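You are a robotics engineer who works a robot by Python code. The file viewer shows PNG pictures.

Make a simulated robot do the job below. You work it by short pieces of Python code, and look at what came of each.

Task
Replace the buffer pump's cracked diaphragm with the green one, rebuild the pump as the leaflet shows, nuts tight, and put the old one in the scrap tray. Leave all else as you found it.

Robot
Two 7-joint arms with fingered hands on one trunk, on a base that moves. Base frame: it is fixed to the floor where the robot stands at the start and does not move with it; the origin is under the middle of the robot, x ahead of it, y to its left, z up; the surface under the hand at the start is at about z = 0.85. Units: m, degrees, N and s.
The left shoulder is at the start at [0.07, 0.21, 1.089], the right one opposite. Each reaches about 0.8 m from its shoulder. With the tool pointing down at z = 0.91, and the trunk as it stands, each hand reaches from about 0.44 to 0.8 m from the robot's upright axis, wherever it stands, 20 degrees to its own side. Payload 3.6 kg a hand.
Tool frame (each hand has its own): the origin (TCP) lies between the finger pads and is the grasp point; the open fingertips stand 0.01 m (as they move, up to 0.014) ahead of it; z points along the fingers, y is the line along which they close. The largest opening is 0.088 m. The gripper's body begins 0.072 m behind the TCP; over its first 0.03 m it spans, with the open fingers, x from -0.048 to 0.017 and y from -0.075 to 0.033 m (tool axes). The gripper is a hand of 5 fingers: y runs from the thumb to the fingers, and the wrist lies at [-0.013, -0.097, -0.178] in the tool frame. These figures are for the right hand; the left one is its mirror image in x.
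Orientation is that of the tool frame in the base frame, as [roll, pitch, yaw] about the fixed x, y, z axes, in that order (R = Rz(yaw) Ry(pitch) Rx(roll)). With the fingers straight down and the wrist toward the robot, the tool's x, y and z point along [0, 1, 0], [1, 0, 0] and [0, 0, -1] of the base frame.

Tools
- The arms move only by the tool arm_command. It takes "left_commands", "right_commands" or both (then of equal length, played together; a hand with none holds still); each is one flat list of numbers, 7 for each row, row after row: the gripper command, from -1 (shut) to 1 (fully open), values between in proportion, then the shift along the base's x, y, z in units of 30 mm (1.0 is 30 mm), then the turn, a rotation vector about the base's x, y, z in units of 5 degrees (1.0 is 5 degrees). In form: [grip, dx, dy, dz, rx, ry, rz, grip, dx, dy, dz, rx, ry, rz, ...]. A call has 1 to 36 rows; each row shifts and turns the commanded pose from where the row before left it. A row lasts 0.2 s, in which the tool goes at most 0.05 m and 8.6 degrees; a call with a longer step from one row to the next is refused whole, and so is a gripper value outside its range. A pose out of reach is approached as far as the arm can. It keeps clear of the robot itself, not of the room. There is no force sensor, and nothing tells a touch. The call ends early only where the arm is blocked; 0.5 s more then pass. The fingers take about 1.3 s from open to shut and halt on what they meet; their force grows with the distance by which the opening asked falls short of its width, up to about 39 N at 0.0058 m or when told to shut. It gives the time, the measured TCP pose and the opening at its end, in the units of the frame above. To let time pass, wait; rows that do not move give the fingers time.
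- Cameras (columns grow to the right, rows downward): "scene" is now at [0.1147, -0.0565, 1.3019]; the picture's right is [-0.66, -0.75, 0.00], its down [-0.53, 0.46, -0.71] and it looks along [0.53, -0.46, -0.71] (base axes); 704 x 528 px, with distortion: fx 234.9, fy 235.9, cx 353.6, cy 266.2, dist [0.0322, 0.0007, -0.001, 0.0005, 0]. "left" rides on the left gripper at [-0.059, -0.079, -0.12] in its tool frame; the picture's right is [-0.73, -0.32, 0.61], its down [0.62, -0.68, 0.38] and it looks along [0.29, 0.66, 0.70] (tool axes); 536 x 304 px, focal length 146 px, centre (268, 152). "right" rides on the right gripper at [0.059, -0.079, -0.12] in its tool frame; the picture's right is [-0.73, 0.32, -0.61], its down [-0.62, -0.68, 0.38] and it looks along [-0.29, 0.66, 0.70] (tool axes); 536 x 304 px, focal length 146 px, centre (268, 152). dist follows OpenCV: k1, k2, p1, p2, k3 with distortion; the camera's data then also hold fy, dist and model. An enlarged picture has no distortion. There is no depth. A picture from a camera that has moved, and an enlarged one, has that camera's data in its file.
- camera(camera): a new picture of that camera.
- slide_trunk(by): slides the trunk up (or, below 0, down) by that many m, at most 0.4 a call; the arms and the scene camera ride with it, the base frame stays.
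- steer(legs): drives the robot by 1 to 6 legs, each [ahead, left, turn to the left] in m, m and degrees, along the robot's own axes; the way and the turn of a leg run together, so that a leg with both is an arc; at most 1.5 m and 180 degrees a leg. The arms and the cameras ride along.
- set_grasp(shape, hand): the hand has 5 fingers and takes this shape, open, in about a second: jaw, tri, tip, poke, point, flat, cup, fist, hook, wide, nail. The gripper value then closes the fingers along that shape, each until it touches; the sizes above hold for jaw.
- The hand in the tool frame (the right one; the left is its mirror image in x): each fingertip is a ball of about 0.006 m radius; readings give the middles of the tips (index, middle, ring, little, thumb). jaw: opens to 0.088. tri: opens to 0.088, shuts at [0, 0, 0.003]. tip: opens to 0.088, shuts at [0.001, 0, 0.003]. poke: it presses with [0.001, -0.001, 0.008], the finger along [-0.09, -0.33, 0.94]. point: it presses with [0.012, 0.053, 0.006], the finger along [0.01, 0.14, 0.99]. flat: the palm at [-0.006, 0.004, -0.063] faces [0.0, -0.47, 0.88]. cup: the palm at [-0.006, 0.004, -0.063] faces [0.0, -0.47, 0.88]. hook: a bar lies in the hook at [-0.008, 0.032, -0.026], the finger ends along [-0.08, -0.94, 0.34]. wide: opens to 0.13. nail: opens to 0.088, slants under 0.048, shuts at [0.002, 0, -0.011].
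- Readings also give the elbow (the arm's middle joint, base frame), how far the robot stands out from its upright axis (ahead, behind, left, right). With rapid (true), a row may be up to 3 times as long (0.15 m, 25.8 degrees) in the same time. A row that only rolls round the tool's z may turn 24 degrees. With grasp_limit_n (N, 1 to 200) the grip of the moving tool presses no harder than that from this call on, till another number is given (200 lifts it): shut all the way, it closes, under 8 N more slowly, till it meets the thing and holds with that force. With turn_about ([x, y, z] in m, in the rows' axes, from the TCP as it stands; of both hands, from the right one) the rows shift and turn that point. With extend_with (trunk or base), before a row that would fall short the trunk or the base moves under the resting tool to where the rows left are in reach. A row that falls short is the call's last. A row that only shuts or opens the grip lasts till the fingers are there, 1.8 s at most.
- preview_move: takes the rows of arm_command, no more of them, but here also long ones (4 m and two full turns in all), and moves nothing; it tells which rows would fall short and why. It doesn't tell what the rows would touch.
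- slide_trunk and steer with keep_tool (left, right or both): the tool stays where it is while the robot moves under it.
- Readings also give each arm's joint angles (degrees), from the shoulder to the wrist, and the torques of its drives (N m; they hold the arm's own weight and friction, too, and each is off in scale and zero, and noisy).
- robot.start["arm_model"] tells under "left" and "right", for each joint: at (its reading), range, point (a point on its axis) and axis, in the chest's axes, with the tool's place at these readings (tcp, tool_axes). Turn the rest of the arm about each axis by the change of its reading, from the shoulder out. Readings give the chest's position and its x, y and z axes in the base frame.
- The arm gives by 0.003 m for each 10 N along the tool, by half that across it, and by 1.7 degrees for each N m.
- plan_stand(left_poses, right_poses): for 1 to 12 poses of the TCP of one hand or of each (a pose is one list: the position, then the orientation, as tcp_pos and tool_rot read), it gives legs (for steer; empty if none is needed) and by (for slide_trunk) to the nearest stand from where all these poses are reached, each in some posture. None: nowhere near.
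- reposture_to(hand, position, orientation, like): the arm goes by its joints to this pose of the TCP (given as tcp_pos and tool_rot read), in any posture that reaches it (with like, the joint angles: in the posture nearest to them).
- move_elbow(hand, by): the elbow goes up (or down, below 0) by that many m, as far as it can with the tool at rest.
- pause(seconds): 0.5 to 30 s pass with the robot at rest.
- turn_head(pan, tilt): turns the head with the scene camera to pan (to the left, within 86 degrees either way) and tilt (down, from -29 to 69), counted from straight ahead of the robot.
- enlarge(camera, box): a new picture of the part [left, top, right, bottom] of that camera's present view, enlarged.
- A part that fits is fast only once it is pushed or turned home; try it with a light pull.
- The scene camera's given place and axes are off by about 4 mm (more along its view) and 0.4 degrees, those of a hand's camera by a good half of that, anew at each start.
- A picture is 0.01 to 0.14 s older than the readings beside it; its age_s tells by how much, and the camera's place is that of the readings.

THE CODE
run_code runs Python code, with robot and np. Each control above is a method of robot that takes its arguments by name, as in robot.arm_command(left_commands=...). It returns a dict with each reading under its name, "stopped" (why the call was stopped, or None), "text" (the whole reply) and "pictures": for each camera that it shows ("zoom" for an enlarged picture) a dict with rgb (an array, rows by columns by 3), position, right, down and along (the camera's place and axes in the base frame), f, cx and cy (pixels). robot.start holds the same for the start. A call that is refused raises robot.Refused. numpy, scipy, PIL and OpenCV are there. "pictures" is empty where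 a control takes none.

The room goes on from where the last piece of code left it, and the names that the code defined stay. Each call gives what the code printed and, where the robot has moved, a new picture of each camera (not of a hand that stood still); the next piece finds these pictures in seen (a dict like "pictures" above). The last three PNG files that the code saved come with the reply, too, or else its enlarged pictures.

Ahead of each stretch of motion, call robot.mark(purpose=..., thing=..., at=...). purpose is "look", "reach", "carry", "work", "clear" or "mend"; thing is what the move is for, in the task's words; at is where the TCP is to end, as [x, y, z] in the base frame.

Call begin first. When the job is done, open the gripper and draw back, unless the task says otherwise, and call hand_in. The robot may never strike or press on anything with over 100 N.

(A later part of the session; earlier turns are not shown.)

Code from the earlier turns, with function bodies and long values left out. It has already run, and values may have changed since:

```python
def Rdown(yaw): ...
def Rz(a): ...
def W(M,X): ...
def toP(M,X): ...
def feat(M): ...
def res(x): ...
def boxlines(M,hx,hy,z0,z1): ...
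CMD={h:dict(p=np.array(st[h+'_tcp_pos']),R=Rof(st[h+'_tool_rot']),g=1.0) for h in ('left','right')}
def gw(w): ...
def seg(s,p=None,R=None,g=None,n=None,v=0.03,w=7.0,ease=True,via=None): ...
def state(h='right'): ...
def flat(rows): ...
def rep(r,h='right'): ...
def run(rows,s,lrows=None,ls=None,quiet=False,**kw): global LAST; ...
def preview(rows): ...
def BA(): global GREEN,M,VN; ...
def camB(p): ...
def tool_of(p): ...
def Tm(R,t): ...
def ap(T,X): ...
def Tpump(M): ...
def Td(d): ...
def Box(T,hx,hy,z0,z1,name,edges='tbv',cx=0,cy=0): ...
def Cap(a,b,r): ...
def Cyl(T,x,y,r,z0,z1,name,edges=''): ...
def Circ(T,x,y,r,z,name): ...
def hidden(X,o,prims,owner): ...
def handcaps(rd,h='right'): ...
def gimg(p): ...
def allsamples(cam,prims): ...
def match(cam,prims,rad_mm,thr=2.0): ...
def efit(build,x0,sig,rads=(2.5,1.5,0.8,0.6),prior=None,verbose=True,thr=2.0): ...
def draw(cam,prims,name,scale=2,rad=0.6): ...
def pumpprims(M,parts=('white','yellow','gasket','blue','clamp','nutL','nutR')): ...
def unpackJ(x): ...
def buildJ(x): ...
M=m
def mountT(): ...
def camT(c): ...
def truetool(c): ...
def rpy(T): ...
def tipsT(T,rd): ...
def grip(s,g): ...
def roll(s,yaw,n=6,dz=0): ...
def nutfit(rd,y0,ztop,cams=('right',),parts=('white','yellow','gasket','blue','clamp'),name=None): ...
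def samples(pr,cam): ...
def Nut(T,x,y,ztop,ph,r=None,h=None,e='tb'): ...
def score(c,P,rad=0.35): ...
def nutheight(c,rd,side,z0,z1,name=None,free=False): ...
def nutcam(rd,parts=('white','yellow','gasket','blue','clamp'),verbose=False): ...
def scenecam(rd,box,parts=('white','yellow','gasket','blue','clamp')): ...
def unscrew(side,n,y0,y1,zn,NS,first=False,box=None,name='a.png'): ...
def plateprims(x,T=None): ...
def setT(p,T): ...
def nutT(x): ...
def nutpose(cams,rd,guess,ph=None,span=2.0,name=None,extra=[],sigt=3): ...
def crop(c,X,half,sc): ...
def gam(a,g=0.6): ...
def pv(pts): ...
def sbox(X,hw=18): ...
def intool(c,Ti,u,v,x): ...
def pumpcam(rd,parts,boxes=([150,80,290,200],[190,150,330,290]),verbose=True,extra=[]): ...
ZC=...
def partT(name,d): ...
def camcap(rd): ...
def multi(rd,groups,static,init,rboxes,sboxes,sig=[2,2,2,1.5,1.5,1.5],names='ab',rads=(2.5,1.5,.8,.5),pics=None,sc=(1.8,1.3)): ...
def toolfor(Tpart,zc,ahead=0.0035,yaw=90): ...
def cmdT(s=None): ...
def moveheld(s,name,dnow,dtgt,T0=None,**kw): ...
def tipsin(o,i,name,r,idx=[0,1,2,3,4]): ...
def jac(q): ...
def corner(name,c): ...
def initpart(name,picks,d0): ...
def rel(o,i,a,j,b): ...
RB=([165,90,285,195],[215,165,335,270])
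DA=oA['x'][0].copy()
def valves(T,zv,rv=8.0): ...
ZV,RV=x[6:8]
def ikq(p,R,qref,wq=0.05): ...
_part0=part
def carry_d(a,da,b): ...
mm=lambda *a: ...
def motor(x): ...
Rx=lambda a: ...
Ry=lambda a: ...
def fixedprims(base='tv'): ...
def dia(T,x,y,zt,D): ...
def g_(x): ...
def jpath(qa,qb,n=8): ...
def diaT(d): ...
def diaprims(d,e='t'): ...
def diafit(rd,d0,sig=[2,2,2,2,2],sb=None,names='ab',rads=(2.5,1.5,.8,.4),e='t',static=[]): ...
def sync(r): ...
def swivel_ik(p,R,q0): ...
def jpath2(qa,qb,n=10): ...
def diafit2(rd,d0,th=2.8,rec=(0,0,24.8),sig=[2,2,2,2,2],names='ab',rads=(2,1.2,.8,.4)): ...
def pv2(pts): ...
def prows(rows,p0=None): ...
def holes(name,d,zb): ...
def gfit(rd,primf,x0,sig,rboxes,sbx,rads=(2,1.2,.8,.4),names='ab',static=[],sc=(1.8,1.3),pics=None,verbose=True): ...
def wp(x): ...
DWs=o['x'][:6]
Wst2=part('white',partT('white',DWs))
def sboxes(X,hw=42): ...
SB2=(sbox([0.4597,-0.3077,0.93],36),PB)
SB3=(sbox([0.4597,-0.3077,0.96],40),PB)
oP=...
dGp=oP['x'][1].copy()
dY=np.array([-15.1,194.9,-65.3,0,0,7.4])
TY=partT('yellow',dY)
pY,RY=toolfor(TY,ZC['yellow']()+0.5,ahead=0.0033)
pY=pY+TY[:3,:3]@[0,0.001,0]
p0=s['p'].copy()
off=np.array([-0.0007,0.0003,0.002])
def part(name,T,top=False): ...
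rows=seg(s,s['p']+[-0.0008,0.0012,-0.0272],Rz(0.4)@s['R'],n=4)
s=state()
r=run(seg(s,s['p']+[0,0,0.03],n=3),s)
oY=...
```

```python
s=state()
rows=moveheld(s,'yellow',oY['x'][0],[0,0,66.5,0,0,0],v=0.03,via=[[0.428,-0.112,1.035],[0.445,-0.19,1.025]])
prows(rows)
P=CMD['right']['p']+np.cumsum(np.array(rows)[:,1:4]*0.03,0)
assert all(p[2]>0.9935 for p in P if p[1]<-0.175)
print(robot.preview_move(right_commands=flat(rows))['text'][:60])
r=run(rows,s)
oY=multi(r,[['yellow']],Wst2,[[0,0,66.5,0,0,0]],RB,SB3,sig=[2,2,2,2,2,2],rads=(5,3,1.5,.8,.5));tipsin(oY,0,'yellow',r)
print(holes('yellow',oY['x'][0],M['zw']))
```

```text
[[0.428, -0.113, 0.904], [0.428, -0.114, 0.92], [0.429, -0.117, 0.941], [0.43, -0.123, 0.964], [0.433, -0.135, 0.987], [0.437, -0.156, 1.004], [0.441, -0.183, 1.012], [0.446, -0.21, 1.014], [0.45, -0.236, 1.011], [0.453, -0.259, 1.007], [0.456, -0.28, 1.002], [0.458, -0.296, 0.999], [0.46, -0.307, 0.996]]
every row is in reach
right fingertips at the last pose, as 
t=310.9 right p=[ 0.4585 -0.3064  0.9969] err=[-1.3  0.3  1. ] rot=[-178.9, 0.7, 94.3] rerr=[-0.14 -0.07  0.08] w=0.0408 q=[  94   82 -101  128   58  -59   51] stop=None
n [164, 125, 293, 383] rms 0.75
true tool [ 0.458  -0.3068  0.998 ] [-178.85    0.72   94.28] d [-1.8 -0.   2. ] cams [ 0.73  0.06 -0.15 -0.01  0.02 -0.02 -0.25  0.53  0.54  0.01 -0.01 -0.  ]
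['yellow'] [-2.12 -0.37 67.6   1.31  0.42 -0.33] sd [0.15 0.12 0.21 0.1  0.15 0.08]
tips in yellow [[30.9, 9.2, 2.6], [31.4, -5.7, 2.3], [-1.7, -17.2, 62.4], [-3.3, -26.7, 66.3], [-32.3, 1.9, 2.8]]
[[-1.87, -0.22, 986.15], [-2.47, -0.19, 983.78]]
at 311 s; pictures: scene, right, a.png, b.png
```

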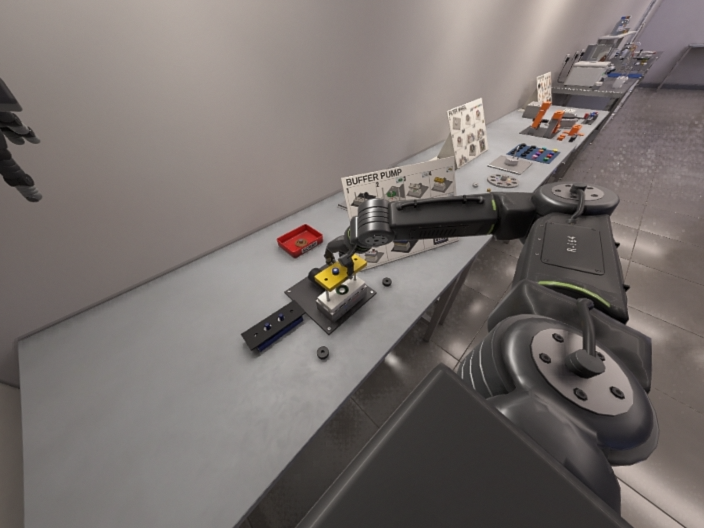

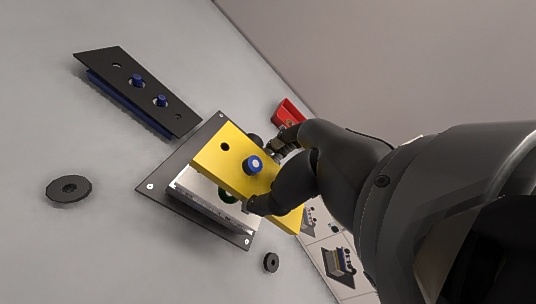

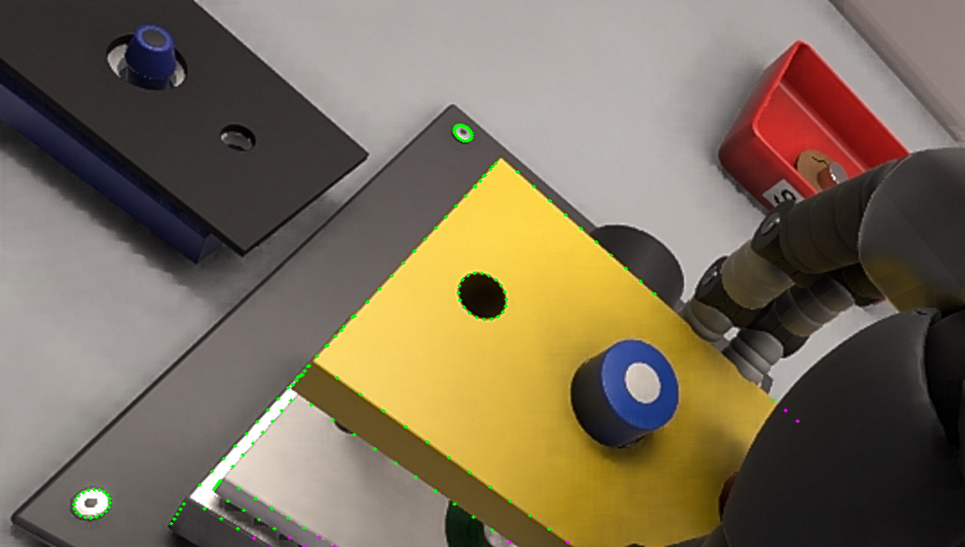

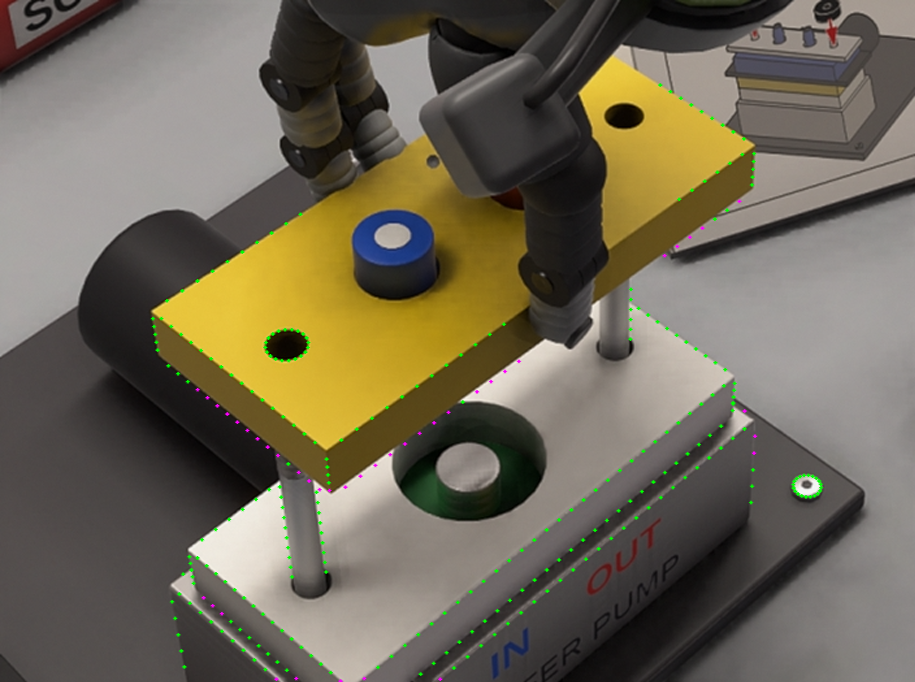

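```python
M['zw']=918.1;DWs[2]=0.0;Wst2=part('white',partT('white',DWs))
oY=multi(r,[['yellow']],Wst2,oY['x'],RB,SB3,sig=[2,2,2,2,2,2],rads=(2,1.2,.8,.5),pics=oY['pics'],names='')
print(holes('yellow',oY['x'][0],M['zw']))
s=state()
rows=moveheld(s,'yellow',oY['x'][0],[0,-0.2,61.2,0,0,0],n=3)
r=run(rows,s)
oY=multi(r,[['yellow']],Wst2,[[0,0,61.2,0,0,0]],RB,SB3,sig=[2,2,2,2,2,2],rads=(3,1.5,.8,.5));tipsin(oY,0,'yellow',r)
print(holes('yellow',oY['x'][0],M['zw']))
```

```text
n [180, 99, 282, 358] rms 0.71
true tool [ 0.4579 -0.3067  0.998 ] [-178.83    0.74   94.28] d [-1.9  0.   2.1] cams [ 0.7  -0.05 -0.26 -0.03  0.02 -0.04 -0.01  0.41  0.49  0.01 -0.03  0.01]
['yellow'] [-2.38 -0.24 67.98  1.42  0.59 -0.28] sd [0.14 0.11 0.21 0.09 0.14 0.07]
[[-2.19, -0.09, 987.35], [-2.72, -0.05, 984.8]]
t=312.1 right p=[ 0.4599 -0.3056  0.9909] err=[-2.2  0.8  1.8] rot=[-179.5, 2.0, 94.8] rerr=[-0.03 -0.06  0.31] w=0.0395 q=[  93   81 -102  128   55  -58   52] stop=None
n [172, 98, 276, 353] rms 0.69
true tool [ 0.461  -0.3049  0.9913] [-179.44    2.     94.75] d [-1.2  1.5  2.1] cams [ 0.01 -0.55 -0.8  -0.02 -0.02 -0.06 -0.09  0.41  0.53  0.   -0.02  0.01]
['yellow'] [ 1.34  1.11 60.94 -0.3  -0.11  0.17] sd [0.14 0.11 0.2  0.1  0.14 0.07]
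tips in yellow [[30.6, 9.2, 2.3], [31.7, -5.5, 1.5], [-2.0, -17.8, 60.8], [-3.1, -27.7, 64.8], [-32.6, 1.9, 2.4]]
[[1.19, 1.08, 978.77], [1.51, 1.08, 979.31]]
at 312 s; pictures: scene, right, a.png, b.png
```

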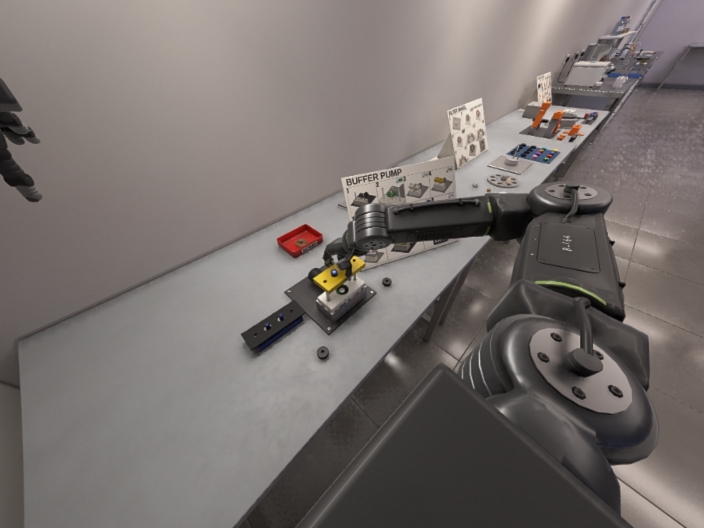

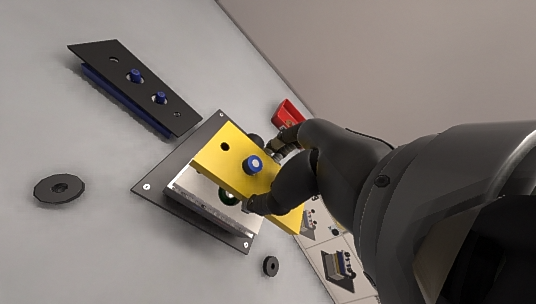

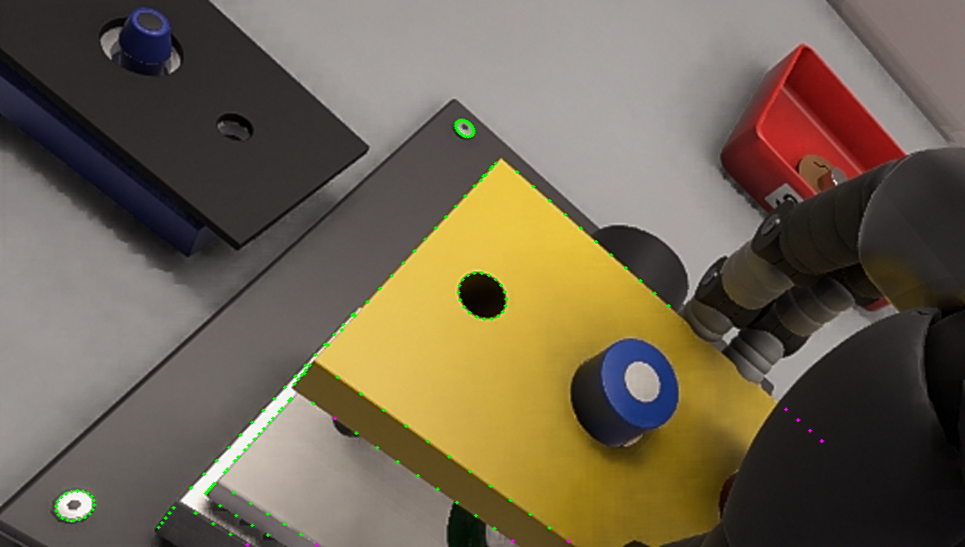

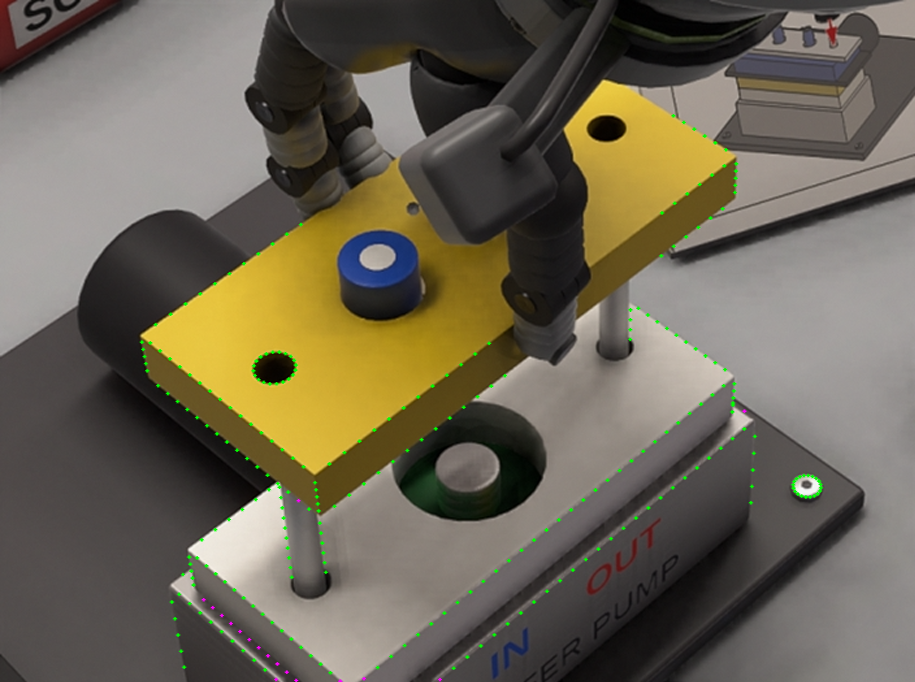

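```python
s=state()
rows=moveheld(s,'yellow',oY['x'][0],[-0.1,-0.3,60.3,0,0,0],n=1)
rows+=seg(s,s['p']+[0,0,-0.0055],n=3,ease=False)
r=run(rows,s)
oY=multi(r,[['yellow']],Wst2,[[0,0,55,0,0,0]],RB,SB3,sig=[2,2,2,2,2,2],rads=(4,2.5,1.5,.8,.5),names='b');tipsin(oY,0,'yellow',r)
print(holes('yellow',oY['x'][0],M['zw']))
```

```text
t=313.5 right p=[ 0.4594 -0.3075  0.9851] err=[-1.4  0.4  2.1] rot=[-179.4, 1.8, 94.4] rerr=[-0.13 -0.08  0.08] w=0.0424 q=[  92   81 -102  128   54  -58   53] stop=None
n [201, 98, 271, 345] rms 0.68
true tool [ 0.4597 -0.3068  0.9856] [-179.38    1.93   94.33] d [-1.2  1.2  2.6] cams [ 0.72  0.03  0.16 -0.08  0.07 -0.02 -0.09  0.34  0.52 -0.   -0.03  0.01]
['yellow'] [-0.45 -0.5  54.99  0.65  0.13 -0.31] sd [0.13 0.1  0.2  0.1  0.14 0.07]
tips in yellow [[32.4, 7.5, 1.5], [32.0, -5.6, 1.9], [-1.8, -17.9, 62.2], [-2.6, -26.7, 66.4], [-32.3, 1.7, 2.6]]
[[-0.19, -0.43, 973.68], [-0.74, -0.42, 972.51]]
at 313 s; pictures: scene, right, b.png
```

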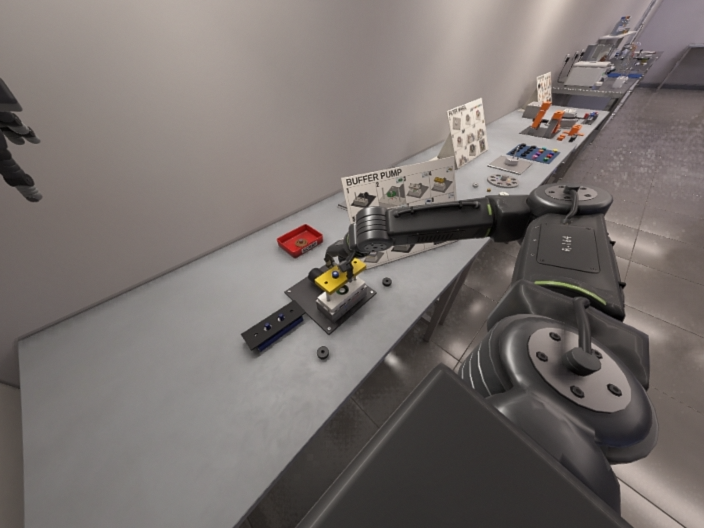

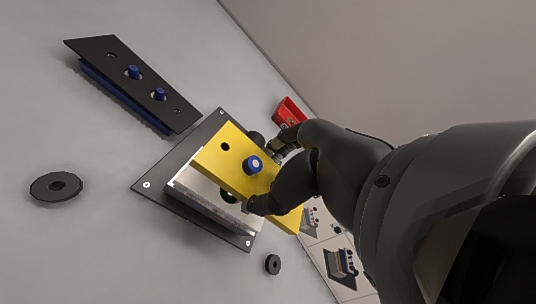

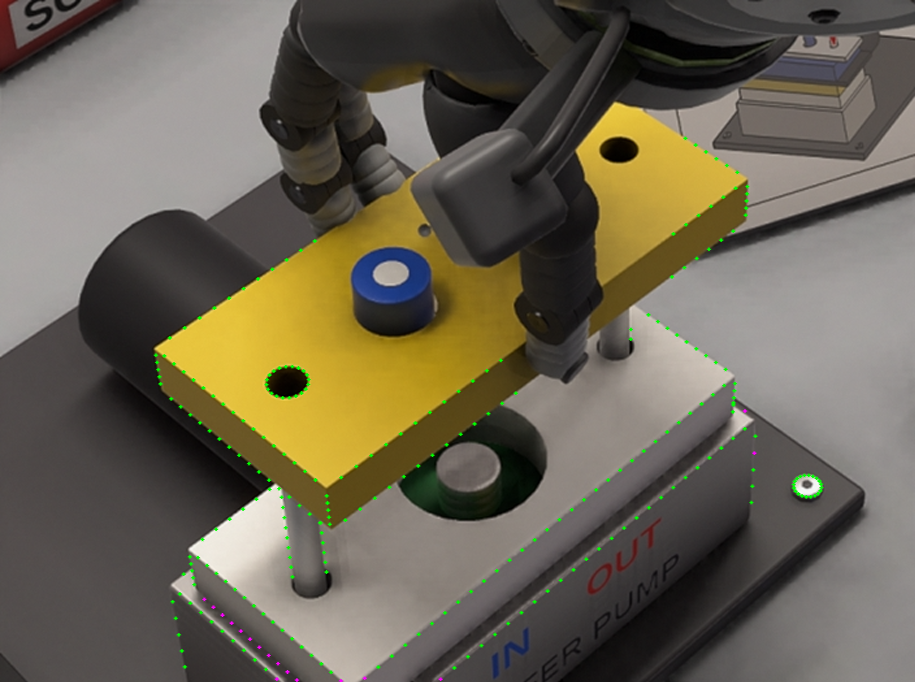

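```python
s=state()
rows=moveheld(s,'yellow',oY['x'][0],[0.2,0,-0.6,0,0,0],n=7)
r=run(rows,s)
oY=multi(r,[['yellow']],Wst2,[[0,0,0.5,0,0,0]],RB,SB2,sig=[2,2,2,2,2,2],rads=(4,2.5,1.5,.8,.5),names='ab');tipsin(oY,0,'yellow',r)
print(holes('yellow',oY['x'][0],M['zw']),r['right_joint torques'])
```

```text
t=315.5 right p=[ 0.4615 -0.3057  0.9304] err=[0.1 1.7 3. ] rot=[-179.6, 2.2, 94.7] rerr=[ 0.12 -0.13  0.09] w=0.0457 q=[  84   78 -105  125   43  -52   59] stop=None
n [173, 77, 252, 306] rms 0.77
true tool [ 0.4612 -0.3048  0.931 ] [-179.7     2.17   94.8 ] d [-0.2  2.5  3.6] cams [-0.37 -0.62 -0.62  0.01  0.01  0.01  0.24  0.72  0.35  0.02 -0.05 -0.01]
['yellow'] [ 0.29  1.01  1.07 -0.51 -0.09  0.1 ] sd [0.12 0.08 0.2  0.14 0.17 0.08]
tips in yellow [[31.1, 8.2, 0.8], [30.5, -5.1, 1.9], [-1.9, -17.9, 59.2], [-2.6, -27.4, 63.3], [-32.9, 1.2, 3.1]]
[[0.21, 0.95, 918.71], [0.39, 0.95, 919.63]] [6.31, 0.12, 4.87, 0.41, -0.58, 0.4, -0.01]
at 315 s; pictures: scene, right, a.png, b.png
```

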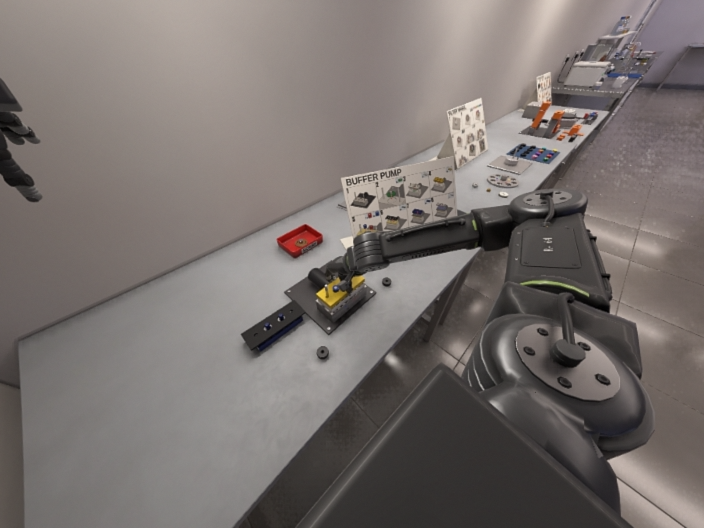

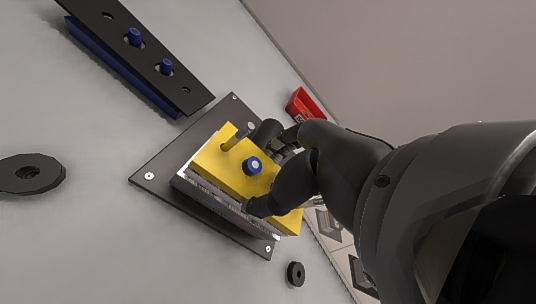

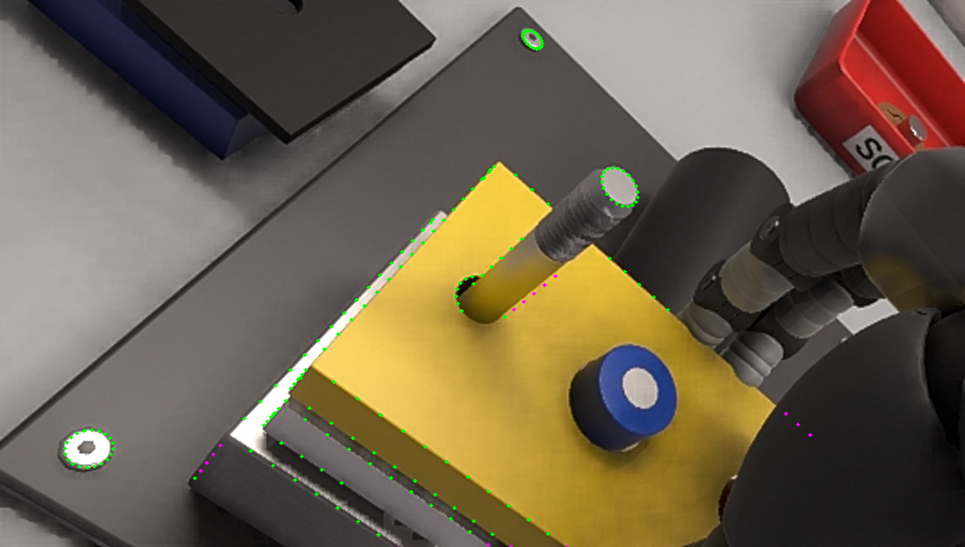

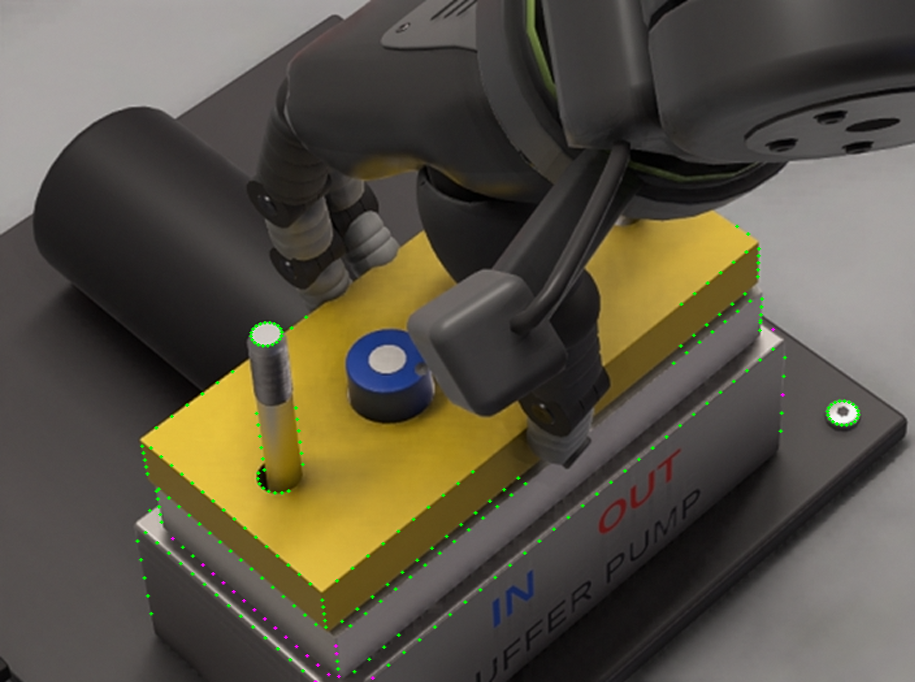

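```python
s=state()
r=run(seg(s,s['p']+[-0.0002,-0.0016,-0.0016],n=2),s)
robot.mark(purpose='clear',thing='yellow plate',at=[0.46,-0.307,1.0])
s=state()
rows=grip(s,gw(0.066))
rows+=seg(s,[0.461,-0.307,0.998],Rdown(94.6),n=4)
r=run(rows,s)
oY=multi(r,[['yellow']],Wst2,[[0,0,0,0,0,0]],RB,SB2,sig=[2,2,2,2,2,2],rads=(2.5,1.5,.8,.5),names='')
DYs=oY['x'][0].copy()
def vp(x):
    T=Tpump(M);return [a for i,y in enumerate((M['n'],-M['n'])) for a in (Cyl(T,x[3*i],y+x[3*i+1],RV,M['zy'],ZV+x[3*i+2],'valve','t'),)]
Yst=[a for a in part('yellow',partT('yellow',DYs)) if a['name']!='valve']
o=gfit(r,vp,np.zeros(6),[1.5]*6,[[175,150,275,235],[120,90,300,260]],SB2,static=Wst2+Yst,rads=(2.5,1.5,.8,.4))
```

```text
t=316.5 right p=[ 0.4619 -0.3061  0.9285] err=[0.7 2.9 2.7] rot=[-179.5, 2.6, 94.8] rerr=[-0.28 -0.06  0.18] w=0.0526 q=[  84   78 -105  124   43  -52   58] stop=None
t=318.8 right p=[ 0.4608 -0.3051  1.0002] err=[-0.2  1.9  2.2] rot=[179.9, 0.2, 94.8] rerr=[-0.19 -0.12  0.2 ] w=0.0668 q=[ 91  82 -98 128  58 -58  50] stop=None
n [194, 142, 312, 366] rms 0.73
true tool [ 0.4609 -0.3049  1.0012] [179.87   0.23  94.76] d [-0.1  2.1  3.2] cams [ 0.09  0.55 -1.25 -0.02 -0.01 -0.03  0.24  0.68  0.21  0.01 -0.05  0.  ]
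['yellow'] [ 0.2  -0.17  0.36  0.32 -1.06  0.16] sd [0.11 0.09 0.19 0.12 0.13 0.07]
n [255, 329, 336, 396] rms 0.69
true tool [ 0.4609 -0.305   1.0013] [179.89   0.2   94.77] d [-0.1  2.   3.3] cams [ 0.33  0.57 -1.37 -0.01 -0.05 -0.02  0.23  0.7   0.23  0.02 -0.05  0.  ]
x [ 0.35 -0.36 -0.46 -0.13 -0.03  0.19] sd [0.28 0.22 0.46 0.47 0.42 0.76]
at 319 s; pictures: scene, right, a.png, b.png
```

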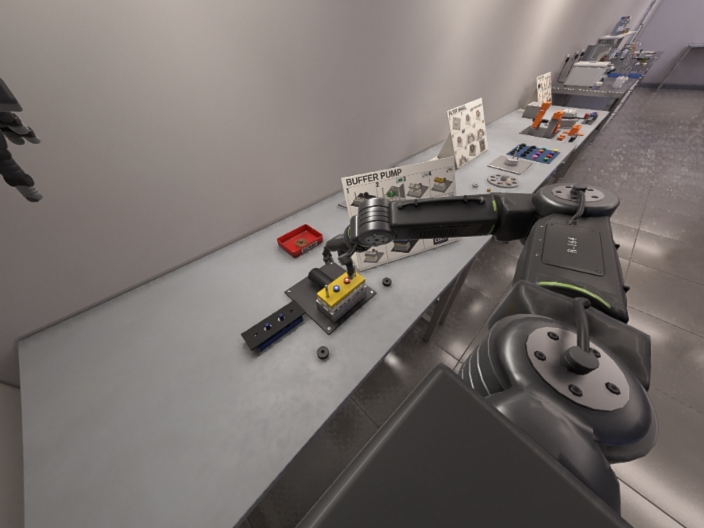

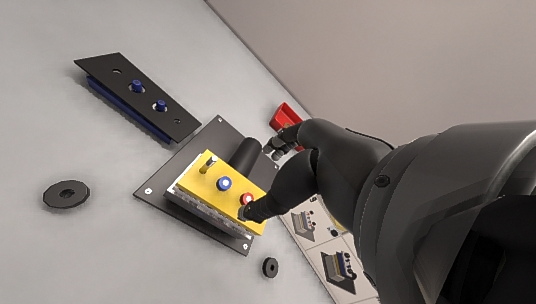

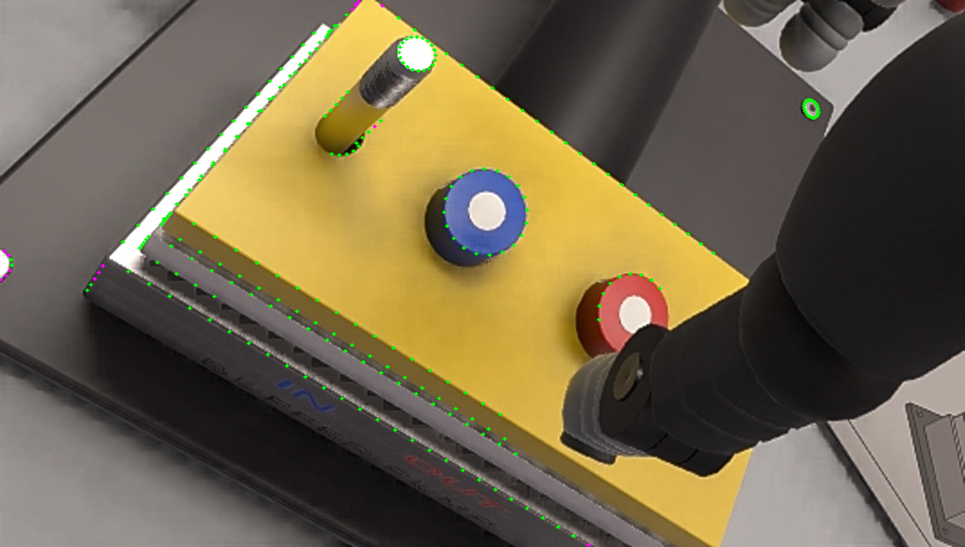

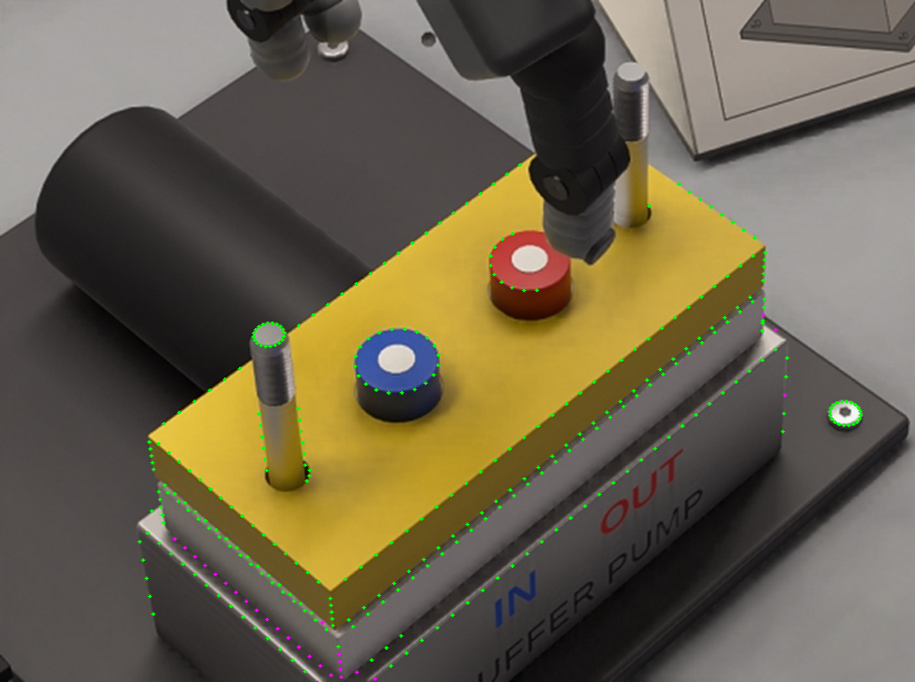

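```python
DYs[2:5]=0;Yst=part('yellow',partT('yellow',DYs));ST2=Wst2+Yst
dGp=np.array([68.45,182.6,-54.4,0,0,-3.1])
TG=partT('gasket',dGp);pG,RG=toolfor(TG,ZC['gasket']()-1.3,ahead=0.0033)
robot.mark(purpose='reach',thing='gasket',at=pG.round(4).tolist())
s=state();off=np.array([0.0003,0.0008,0.002])
rows=seg(s,pG-off+[0,0,0.024],RG,v=0.035,via=[[0.48,-0.22,1.02],pG+[-0.003,-0.01,0.10]])
prows(rows)
r=run(rows,s)
oP=multi(r,[['blue','clamp'],['gasket']],ST2,[DA+[-0.4,0,0.1,0,0,0],dGp],RB,sboxes([0.513,-0.121,0.885]),sig=[1,1,.3,.2,.2,1],names='ab',rads=(4,2.5,1.5,.8,.5));tipsin(oP,1,'gasket',r);rel(oP,0,'blue',1,'gasket')
```

```text
[[0.464, -0.292, 1.001], [0.47, -0.269, 1.004], [0.477, -0.24, 1.003], [0.486, -0.208, 0.997], [0.495, -0.177, 0.984], [0.503, -0.151, 0.965], [0.509, -0.133, 0.941], [0.512, -0.124, 0.919], [0.513, -0.121, 0.904]]
t=321.8 right p=[ 0.5116 -0.119   0.908 ] err=[-0.9  1.8  4. ] rot=[-179.9, 0.0, 91.8] rerr=[-0.    0.1   0.15] w=0.0668 q=[  82   42 -104  114   37  -68   86] stop=None
n [106, 96, 172, 417] rms 0.77
true tool [ 0.5114 -0.1205  0.9088] [-179.8     0.05   91.68] d [-1.1  0.3  4.8] cams [ 0.82  2.29  0.33 -0.05  0.08 -0.03 -0.03  0.39  0.32  0.01 -0.03 -0.02]
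['blue', 'clamp'] [ 67.63 181.59 -84.11   0.2    0.07  -1.99] sd [0.18 0.15 0.23 0.15 0.15 0.12]
['gasket'] [ 69.22 182.42 -54.44  -0.03   0.29  -3.11] sd [0.18 0.14 0.22 0.15 0.16 0.11]
tips in gasket [[37.4, 8.3, 25.3], [36.6, -6.4, 25.9], [-8.8, -21.2, 76.1], [-9.0, -30.5, 80.9], [-42.5, 0.2, 26.1]]
gasket rel to blue [ 1.54  0.94 29.67] [-0.23  0.21 -1.12]
at 322 s; pictures: scene, right, a.png, b.png
```

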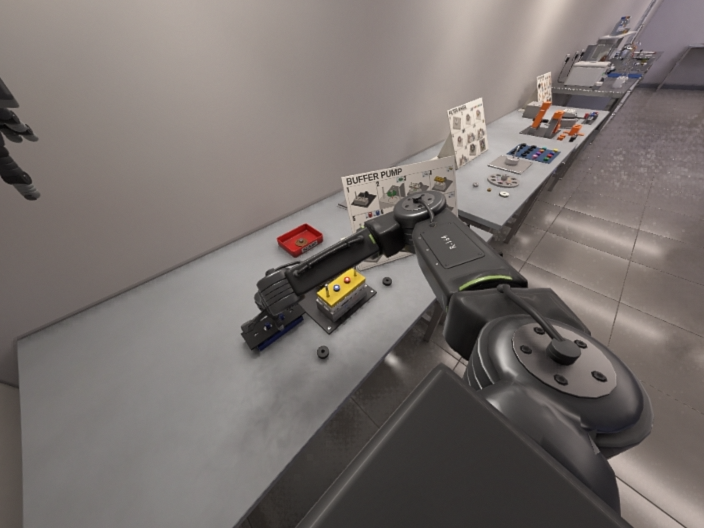

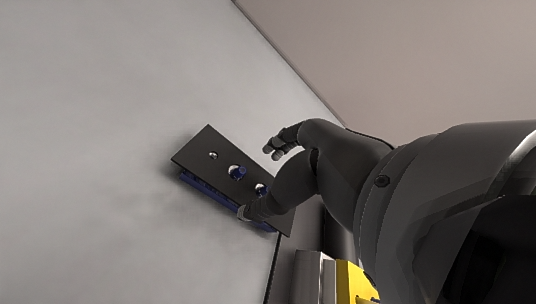

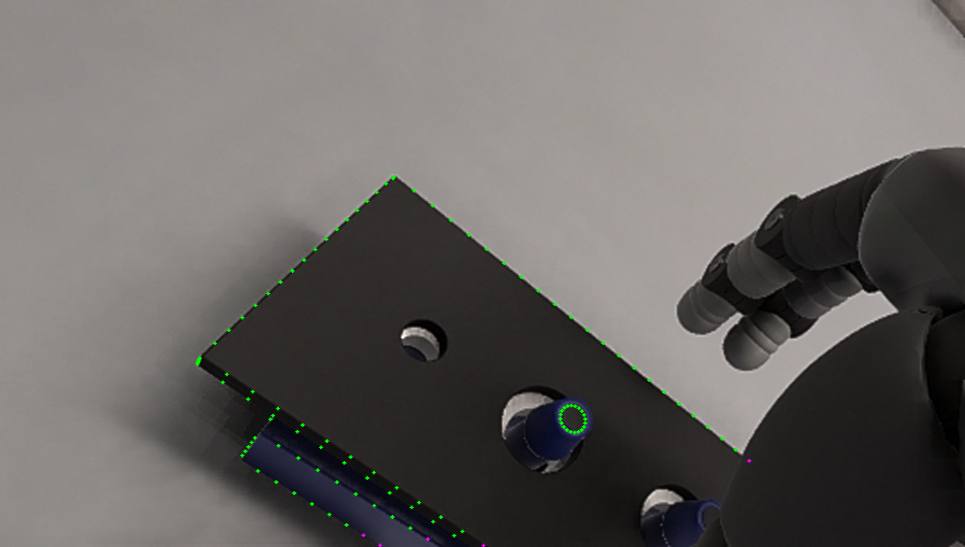

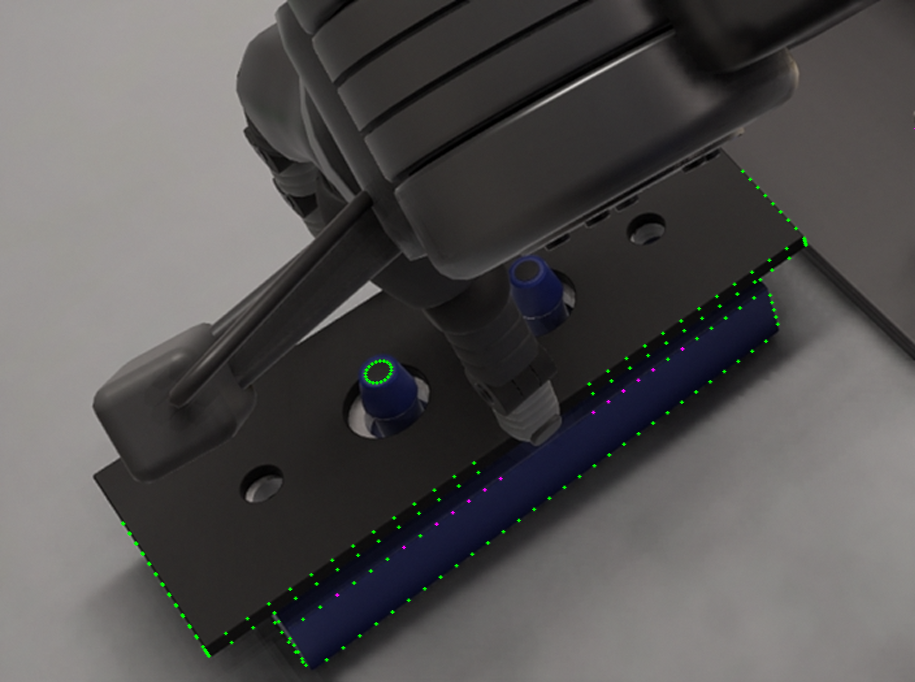

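```python
s=state()
r=run(seg(s,s['p']+[0.0025,-0.0004,-0.0258],n=4),s)
oP=multi(r,[['blue','clamp'],['gasket']],ST2,oP['x'],RB,sboxes([0.513,-0.121,0.885]),sig=[.4,.4,.2,.2,.2,.4],names='a');tipsin(oP,1,'gasket',r)
```

```text
t=323.0 right p=[ 0.514  -0.1186  0.8808] err=[-1.   2.6  2.6] rot=[-179.9, 0.0, 91.8] rerr=[-0.    0.1   0.15] w=0.0668 q=[  80   41 -106  112   34  -65   88] stop=None
n [109, 54, 123, 354] rms 0.73
true tool [ 0.5131 -0.1212  0.8806] [-179.96   -0.05   91.68] d [-1.9  0.   2.4] cams [ 1.66  0.45 -0.08 -0.02  0.08  0.02  0.07  0.21  0.03 -0.   -0.03 -0.04]
['blue', 'clamp'] [ 67.59 181.75 -84.12   0.19  -0.15  -1.95] sd [0.16 0.13 0.17 0.16 0.15 0.12]
['gasket'] [ 69.18 182.51 -54.48   0.01   0.55  -3.05] sd [0.16 0.13 0.16 0.14 0.16 0.1 ]
tips in gasket [[39.2, 7.5, -2.5], [38.4, -7.2, -2.0], [-7.3, -22.1, 47.9], [-7.6, -31.4, 52.7], [-40.7, -0.5, -2.4]]
at 323 s; pictures: scene, right, a.png
```

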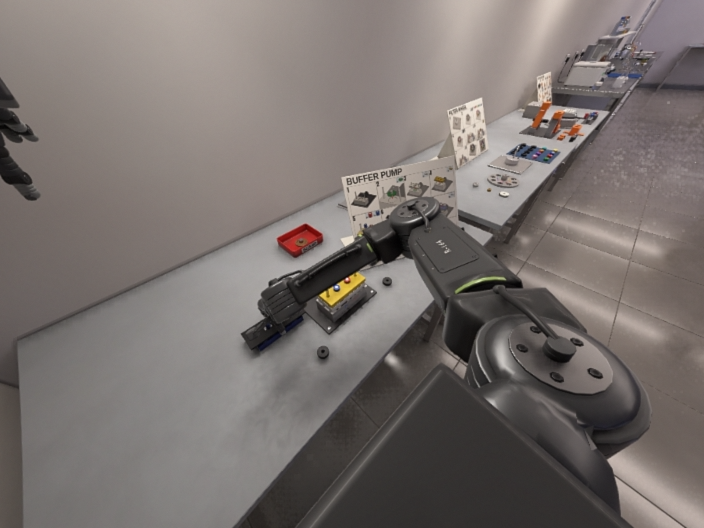

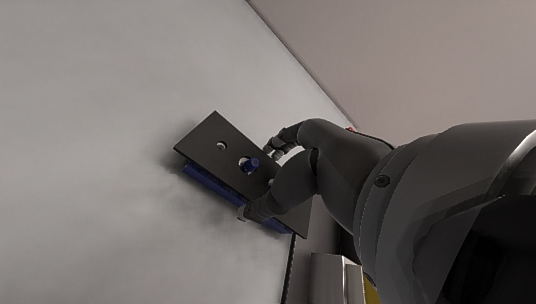

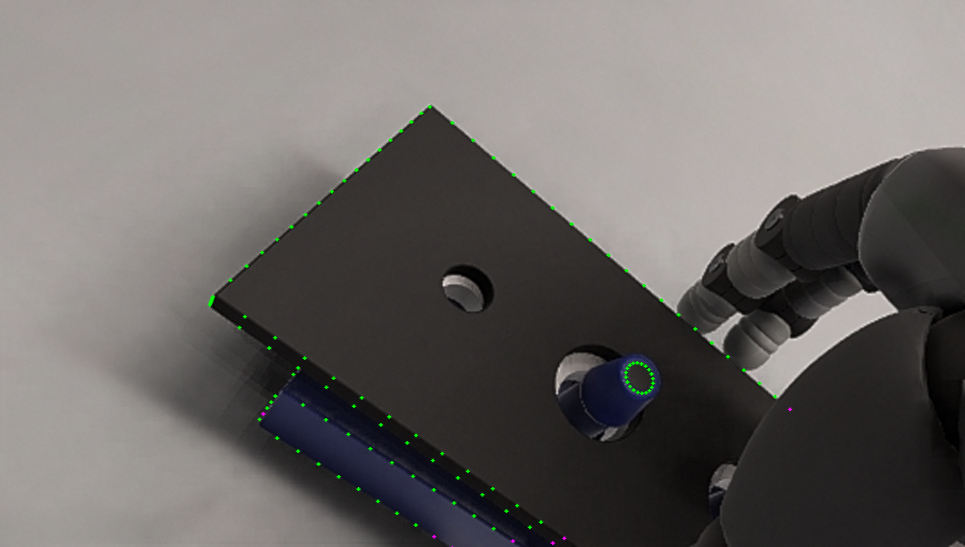

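```python
s=state()
r=run(seg(s,s['p']+[0.0007,0,0.0006],n=1)+grip(s,-1),s,grasp_limit_n=5)
print(r['right_fingertips'])
f=np.array(r['right_fingertips']);assert f[4,1]<-0.028 and f[0,1]>0.028
robot.mark(purpose='carry',thing='gasket onto the studs',at=[0.4597,-0.3077,0.937])
s=state()
r=run(seg(s,s['p']+[0,0,0.028],n=4,ease=False),s)
oP=multi(r,[['blue','clamp'],['gasket']],ST2,oP['x']+[[0]*6,[0,0,27,0,0,0]],RB,sboxes([0.513,-0.121,0.895]),sig=[1.5,1.5,1.5,2,2,1.5],names='ab',rads=(4,2.5,1.5,.8,.5));tipsin(oP,1,'gasket',r)
```

```text
t=324.3 right p=[ 0.5147 -0.1188  0.8815] err=[-1.   2.4  2.7] rot=[-179.9, 0.0, 91.8] rerr=[-0.    0.1   0.15] w=0.0549 q=[  80   41 -106  111   34  -65   88] stop=None
[[0.0067, 0.0328, 0.0048], [-0.0077, 0.0328, 0.0032], [-0.0206, -0.0061, -0.0489], [-0.0296, -0.0063, -0.0531], [0.0006, -0.034, 0.0028]]
t=325.6 right p=[ 0.5152 -0.1207  0.9092] err=[-0.5  0.5  2.4] rot=[-179.9, 0.0, 91.8] rerr=[-0.    0.1   0.15] w=0.0545 q=[  82   42 -104  114   38  -67   86] stop=None
n [108, 96, 230, 460] rms 0.7
true tool [ 0.5142 -0.1219  0.9097] [-179.81    0.01   91.81] d [-1.6 -0.7  2.9] cams [ 0.67  1.62  0.2  -0.05  0.04 -0.04  0.01  0.24  0.13 -0.   -0.03 -0.01]
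['blue', 'clamp'] [ 67.42 181.84 -84.31   0.29   1.66  -1.99] sd [0.23 0.17 0.44 0.26 0.21 0.16]
['gasket'] [ 69.27 181.59 -25.78  -0.18   1.33  -2.87] sd [0.24 0.16 0.34 0.22 0.32 0.14]
tips in gasket [[32.9, 6.0, -2.6], [32.4, -8.7, -1.3], [-5.1, -22.4, 53.7], [-5.6, -33.0, 59.8], [-34.6, -1.0, -2.9]]
at 326 s; pictures: scene, right, a.png, b.png
```

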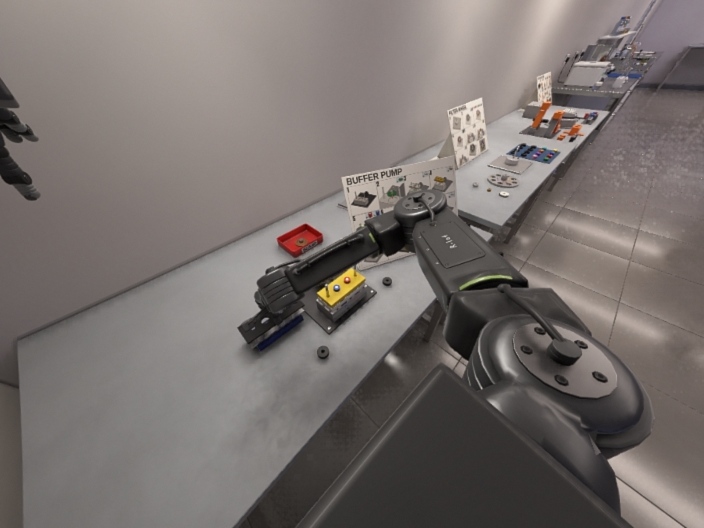

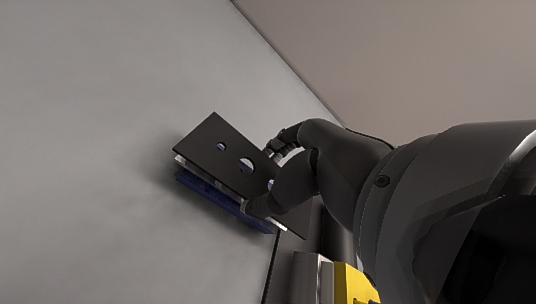

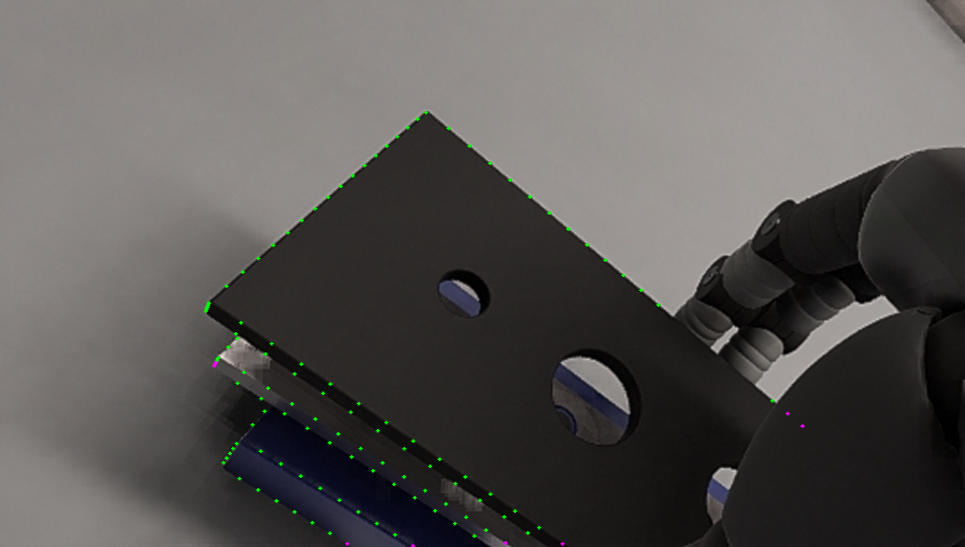

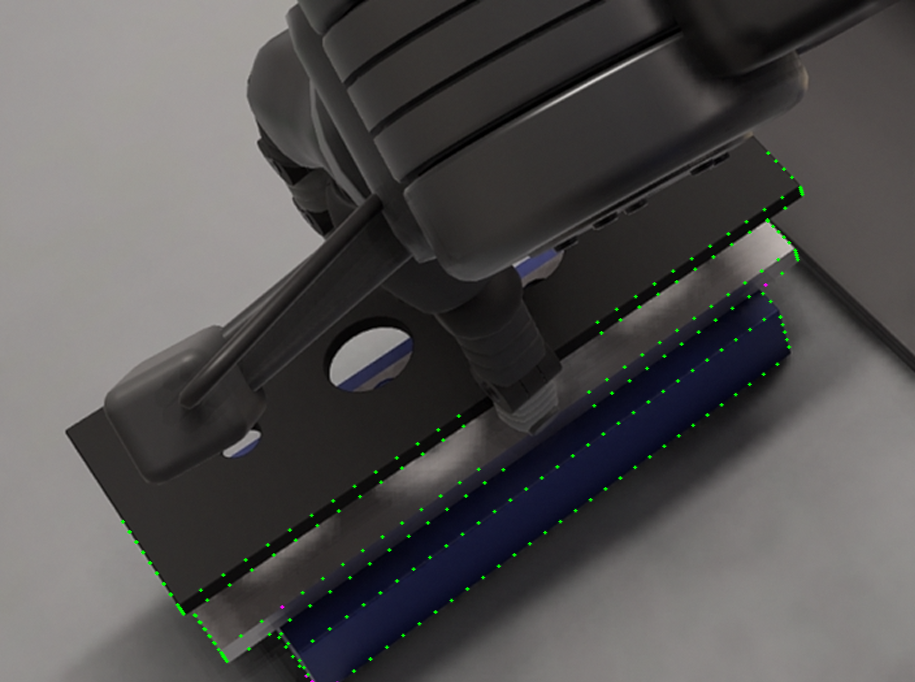

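```python
s=state()
rows=moveheld(s,'gasket',oP['x'][1],[0,0,51,0,0,0],v=0.028,via=[[0.513,-0.122,1.02],[0.48,-0.2,1.012]])
prows(rows)
P=CMD['right']['p']+np.cumsum(np.array(rows)[:,1:4]*0.03,0)
assert all(p[2]>0.9825 for p in P if p[1]<-0.165)
print(robot.preview_move(right_commands=flat(rows))['text'][:60])
r=run(rows,s)
_part2=part
def part(name,T,top=False):
    P=_part2(name,T)
    if name=='gasket': P=P+[Circ(T,0,y,RGH,M['zg'],'hole') for y in (-M['s'],M['s'])]
    return P
RGH=4.9
oG=multi(r,[['gasket']],ST2,[[0,0,51,0,0,0]],RB,SB3,sig=[2,2,2,2,2,2],rads=(5,3,1.5,.8,.5));tipsin(oG,0,'gasket',r)
print(holes('gasket',oG['x'][0],M['zy']))
```

```text
[[0.515, -0.122, 0.918], [0.514, -0.123, 0.935], [0.512, -0.128, 0.956], [0.507, -0.14, 0.977], [0.5, -0.159, 0.993], [0.491, -0.185, 1.0], [0.483, -0.211, 1.001], [0.477, -0.237, 0.999], [0.471, -0.26, 0.995], [0.467, -0.281, 0.99], [0.464, -0.297, 0.986], [0.462, -0.308, 0.984]]
every row is in reach
right fingertips at the last pose, as 
t=329.1 right p=[ 0.4628 -0.3077  0.9872] err=[1.  0.1 3.6] rot=[179.0, -0.2, 94.7] rerr=[-0.04  0.32  0.18] w=0.0545 q=[  89   82 -100  127   53  -54   52] stop=None
n [159, 146, 330, 418] rms 0.77
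true tool [ 0.462  -0.3074  0.9864] [178.87  -0.03  94.66] d [0.2 0.4 2.8] cams [ 0.53 -0.58 -0.56  0.03 -0.04 -0.01 -0.17  0.7  -0.32  0.03 -0.01 -0.02]
['gasket'] [ 2.    0.4  50.9   1.11  0.11  0.37] sd [0.12 0.09 0.18 0.1  0.15 0.07]
tips in gasket [[32.8, 6.4, -2.7], [32.3, -8.7, -2.3], [-5.4, -20.5, 54.1], [-6.1, -31.0, 60.5], [-34.6, -1.2, -2.6]]
[[1.67, 0.43, 984.15], [2.32, 0.46, 982.14]]
at 329 s; pictures: scene, right, a.png, b.png
```

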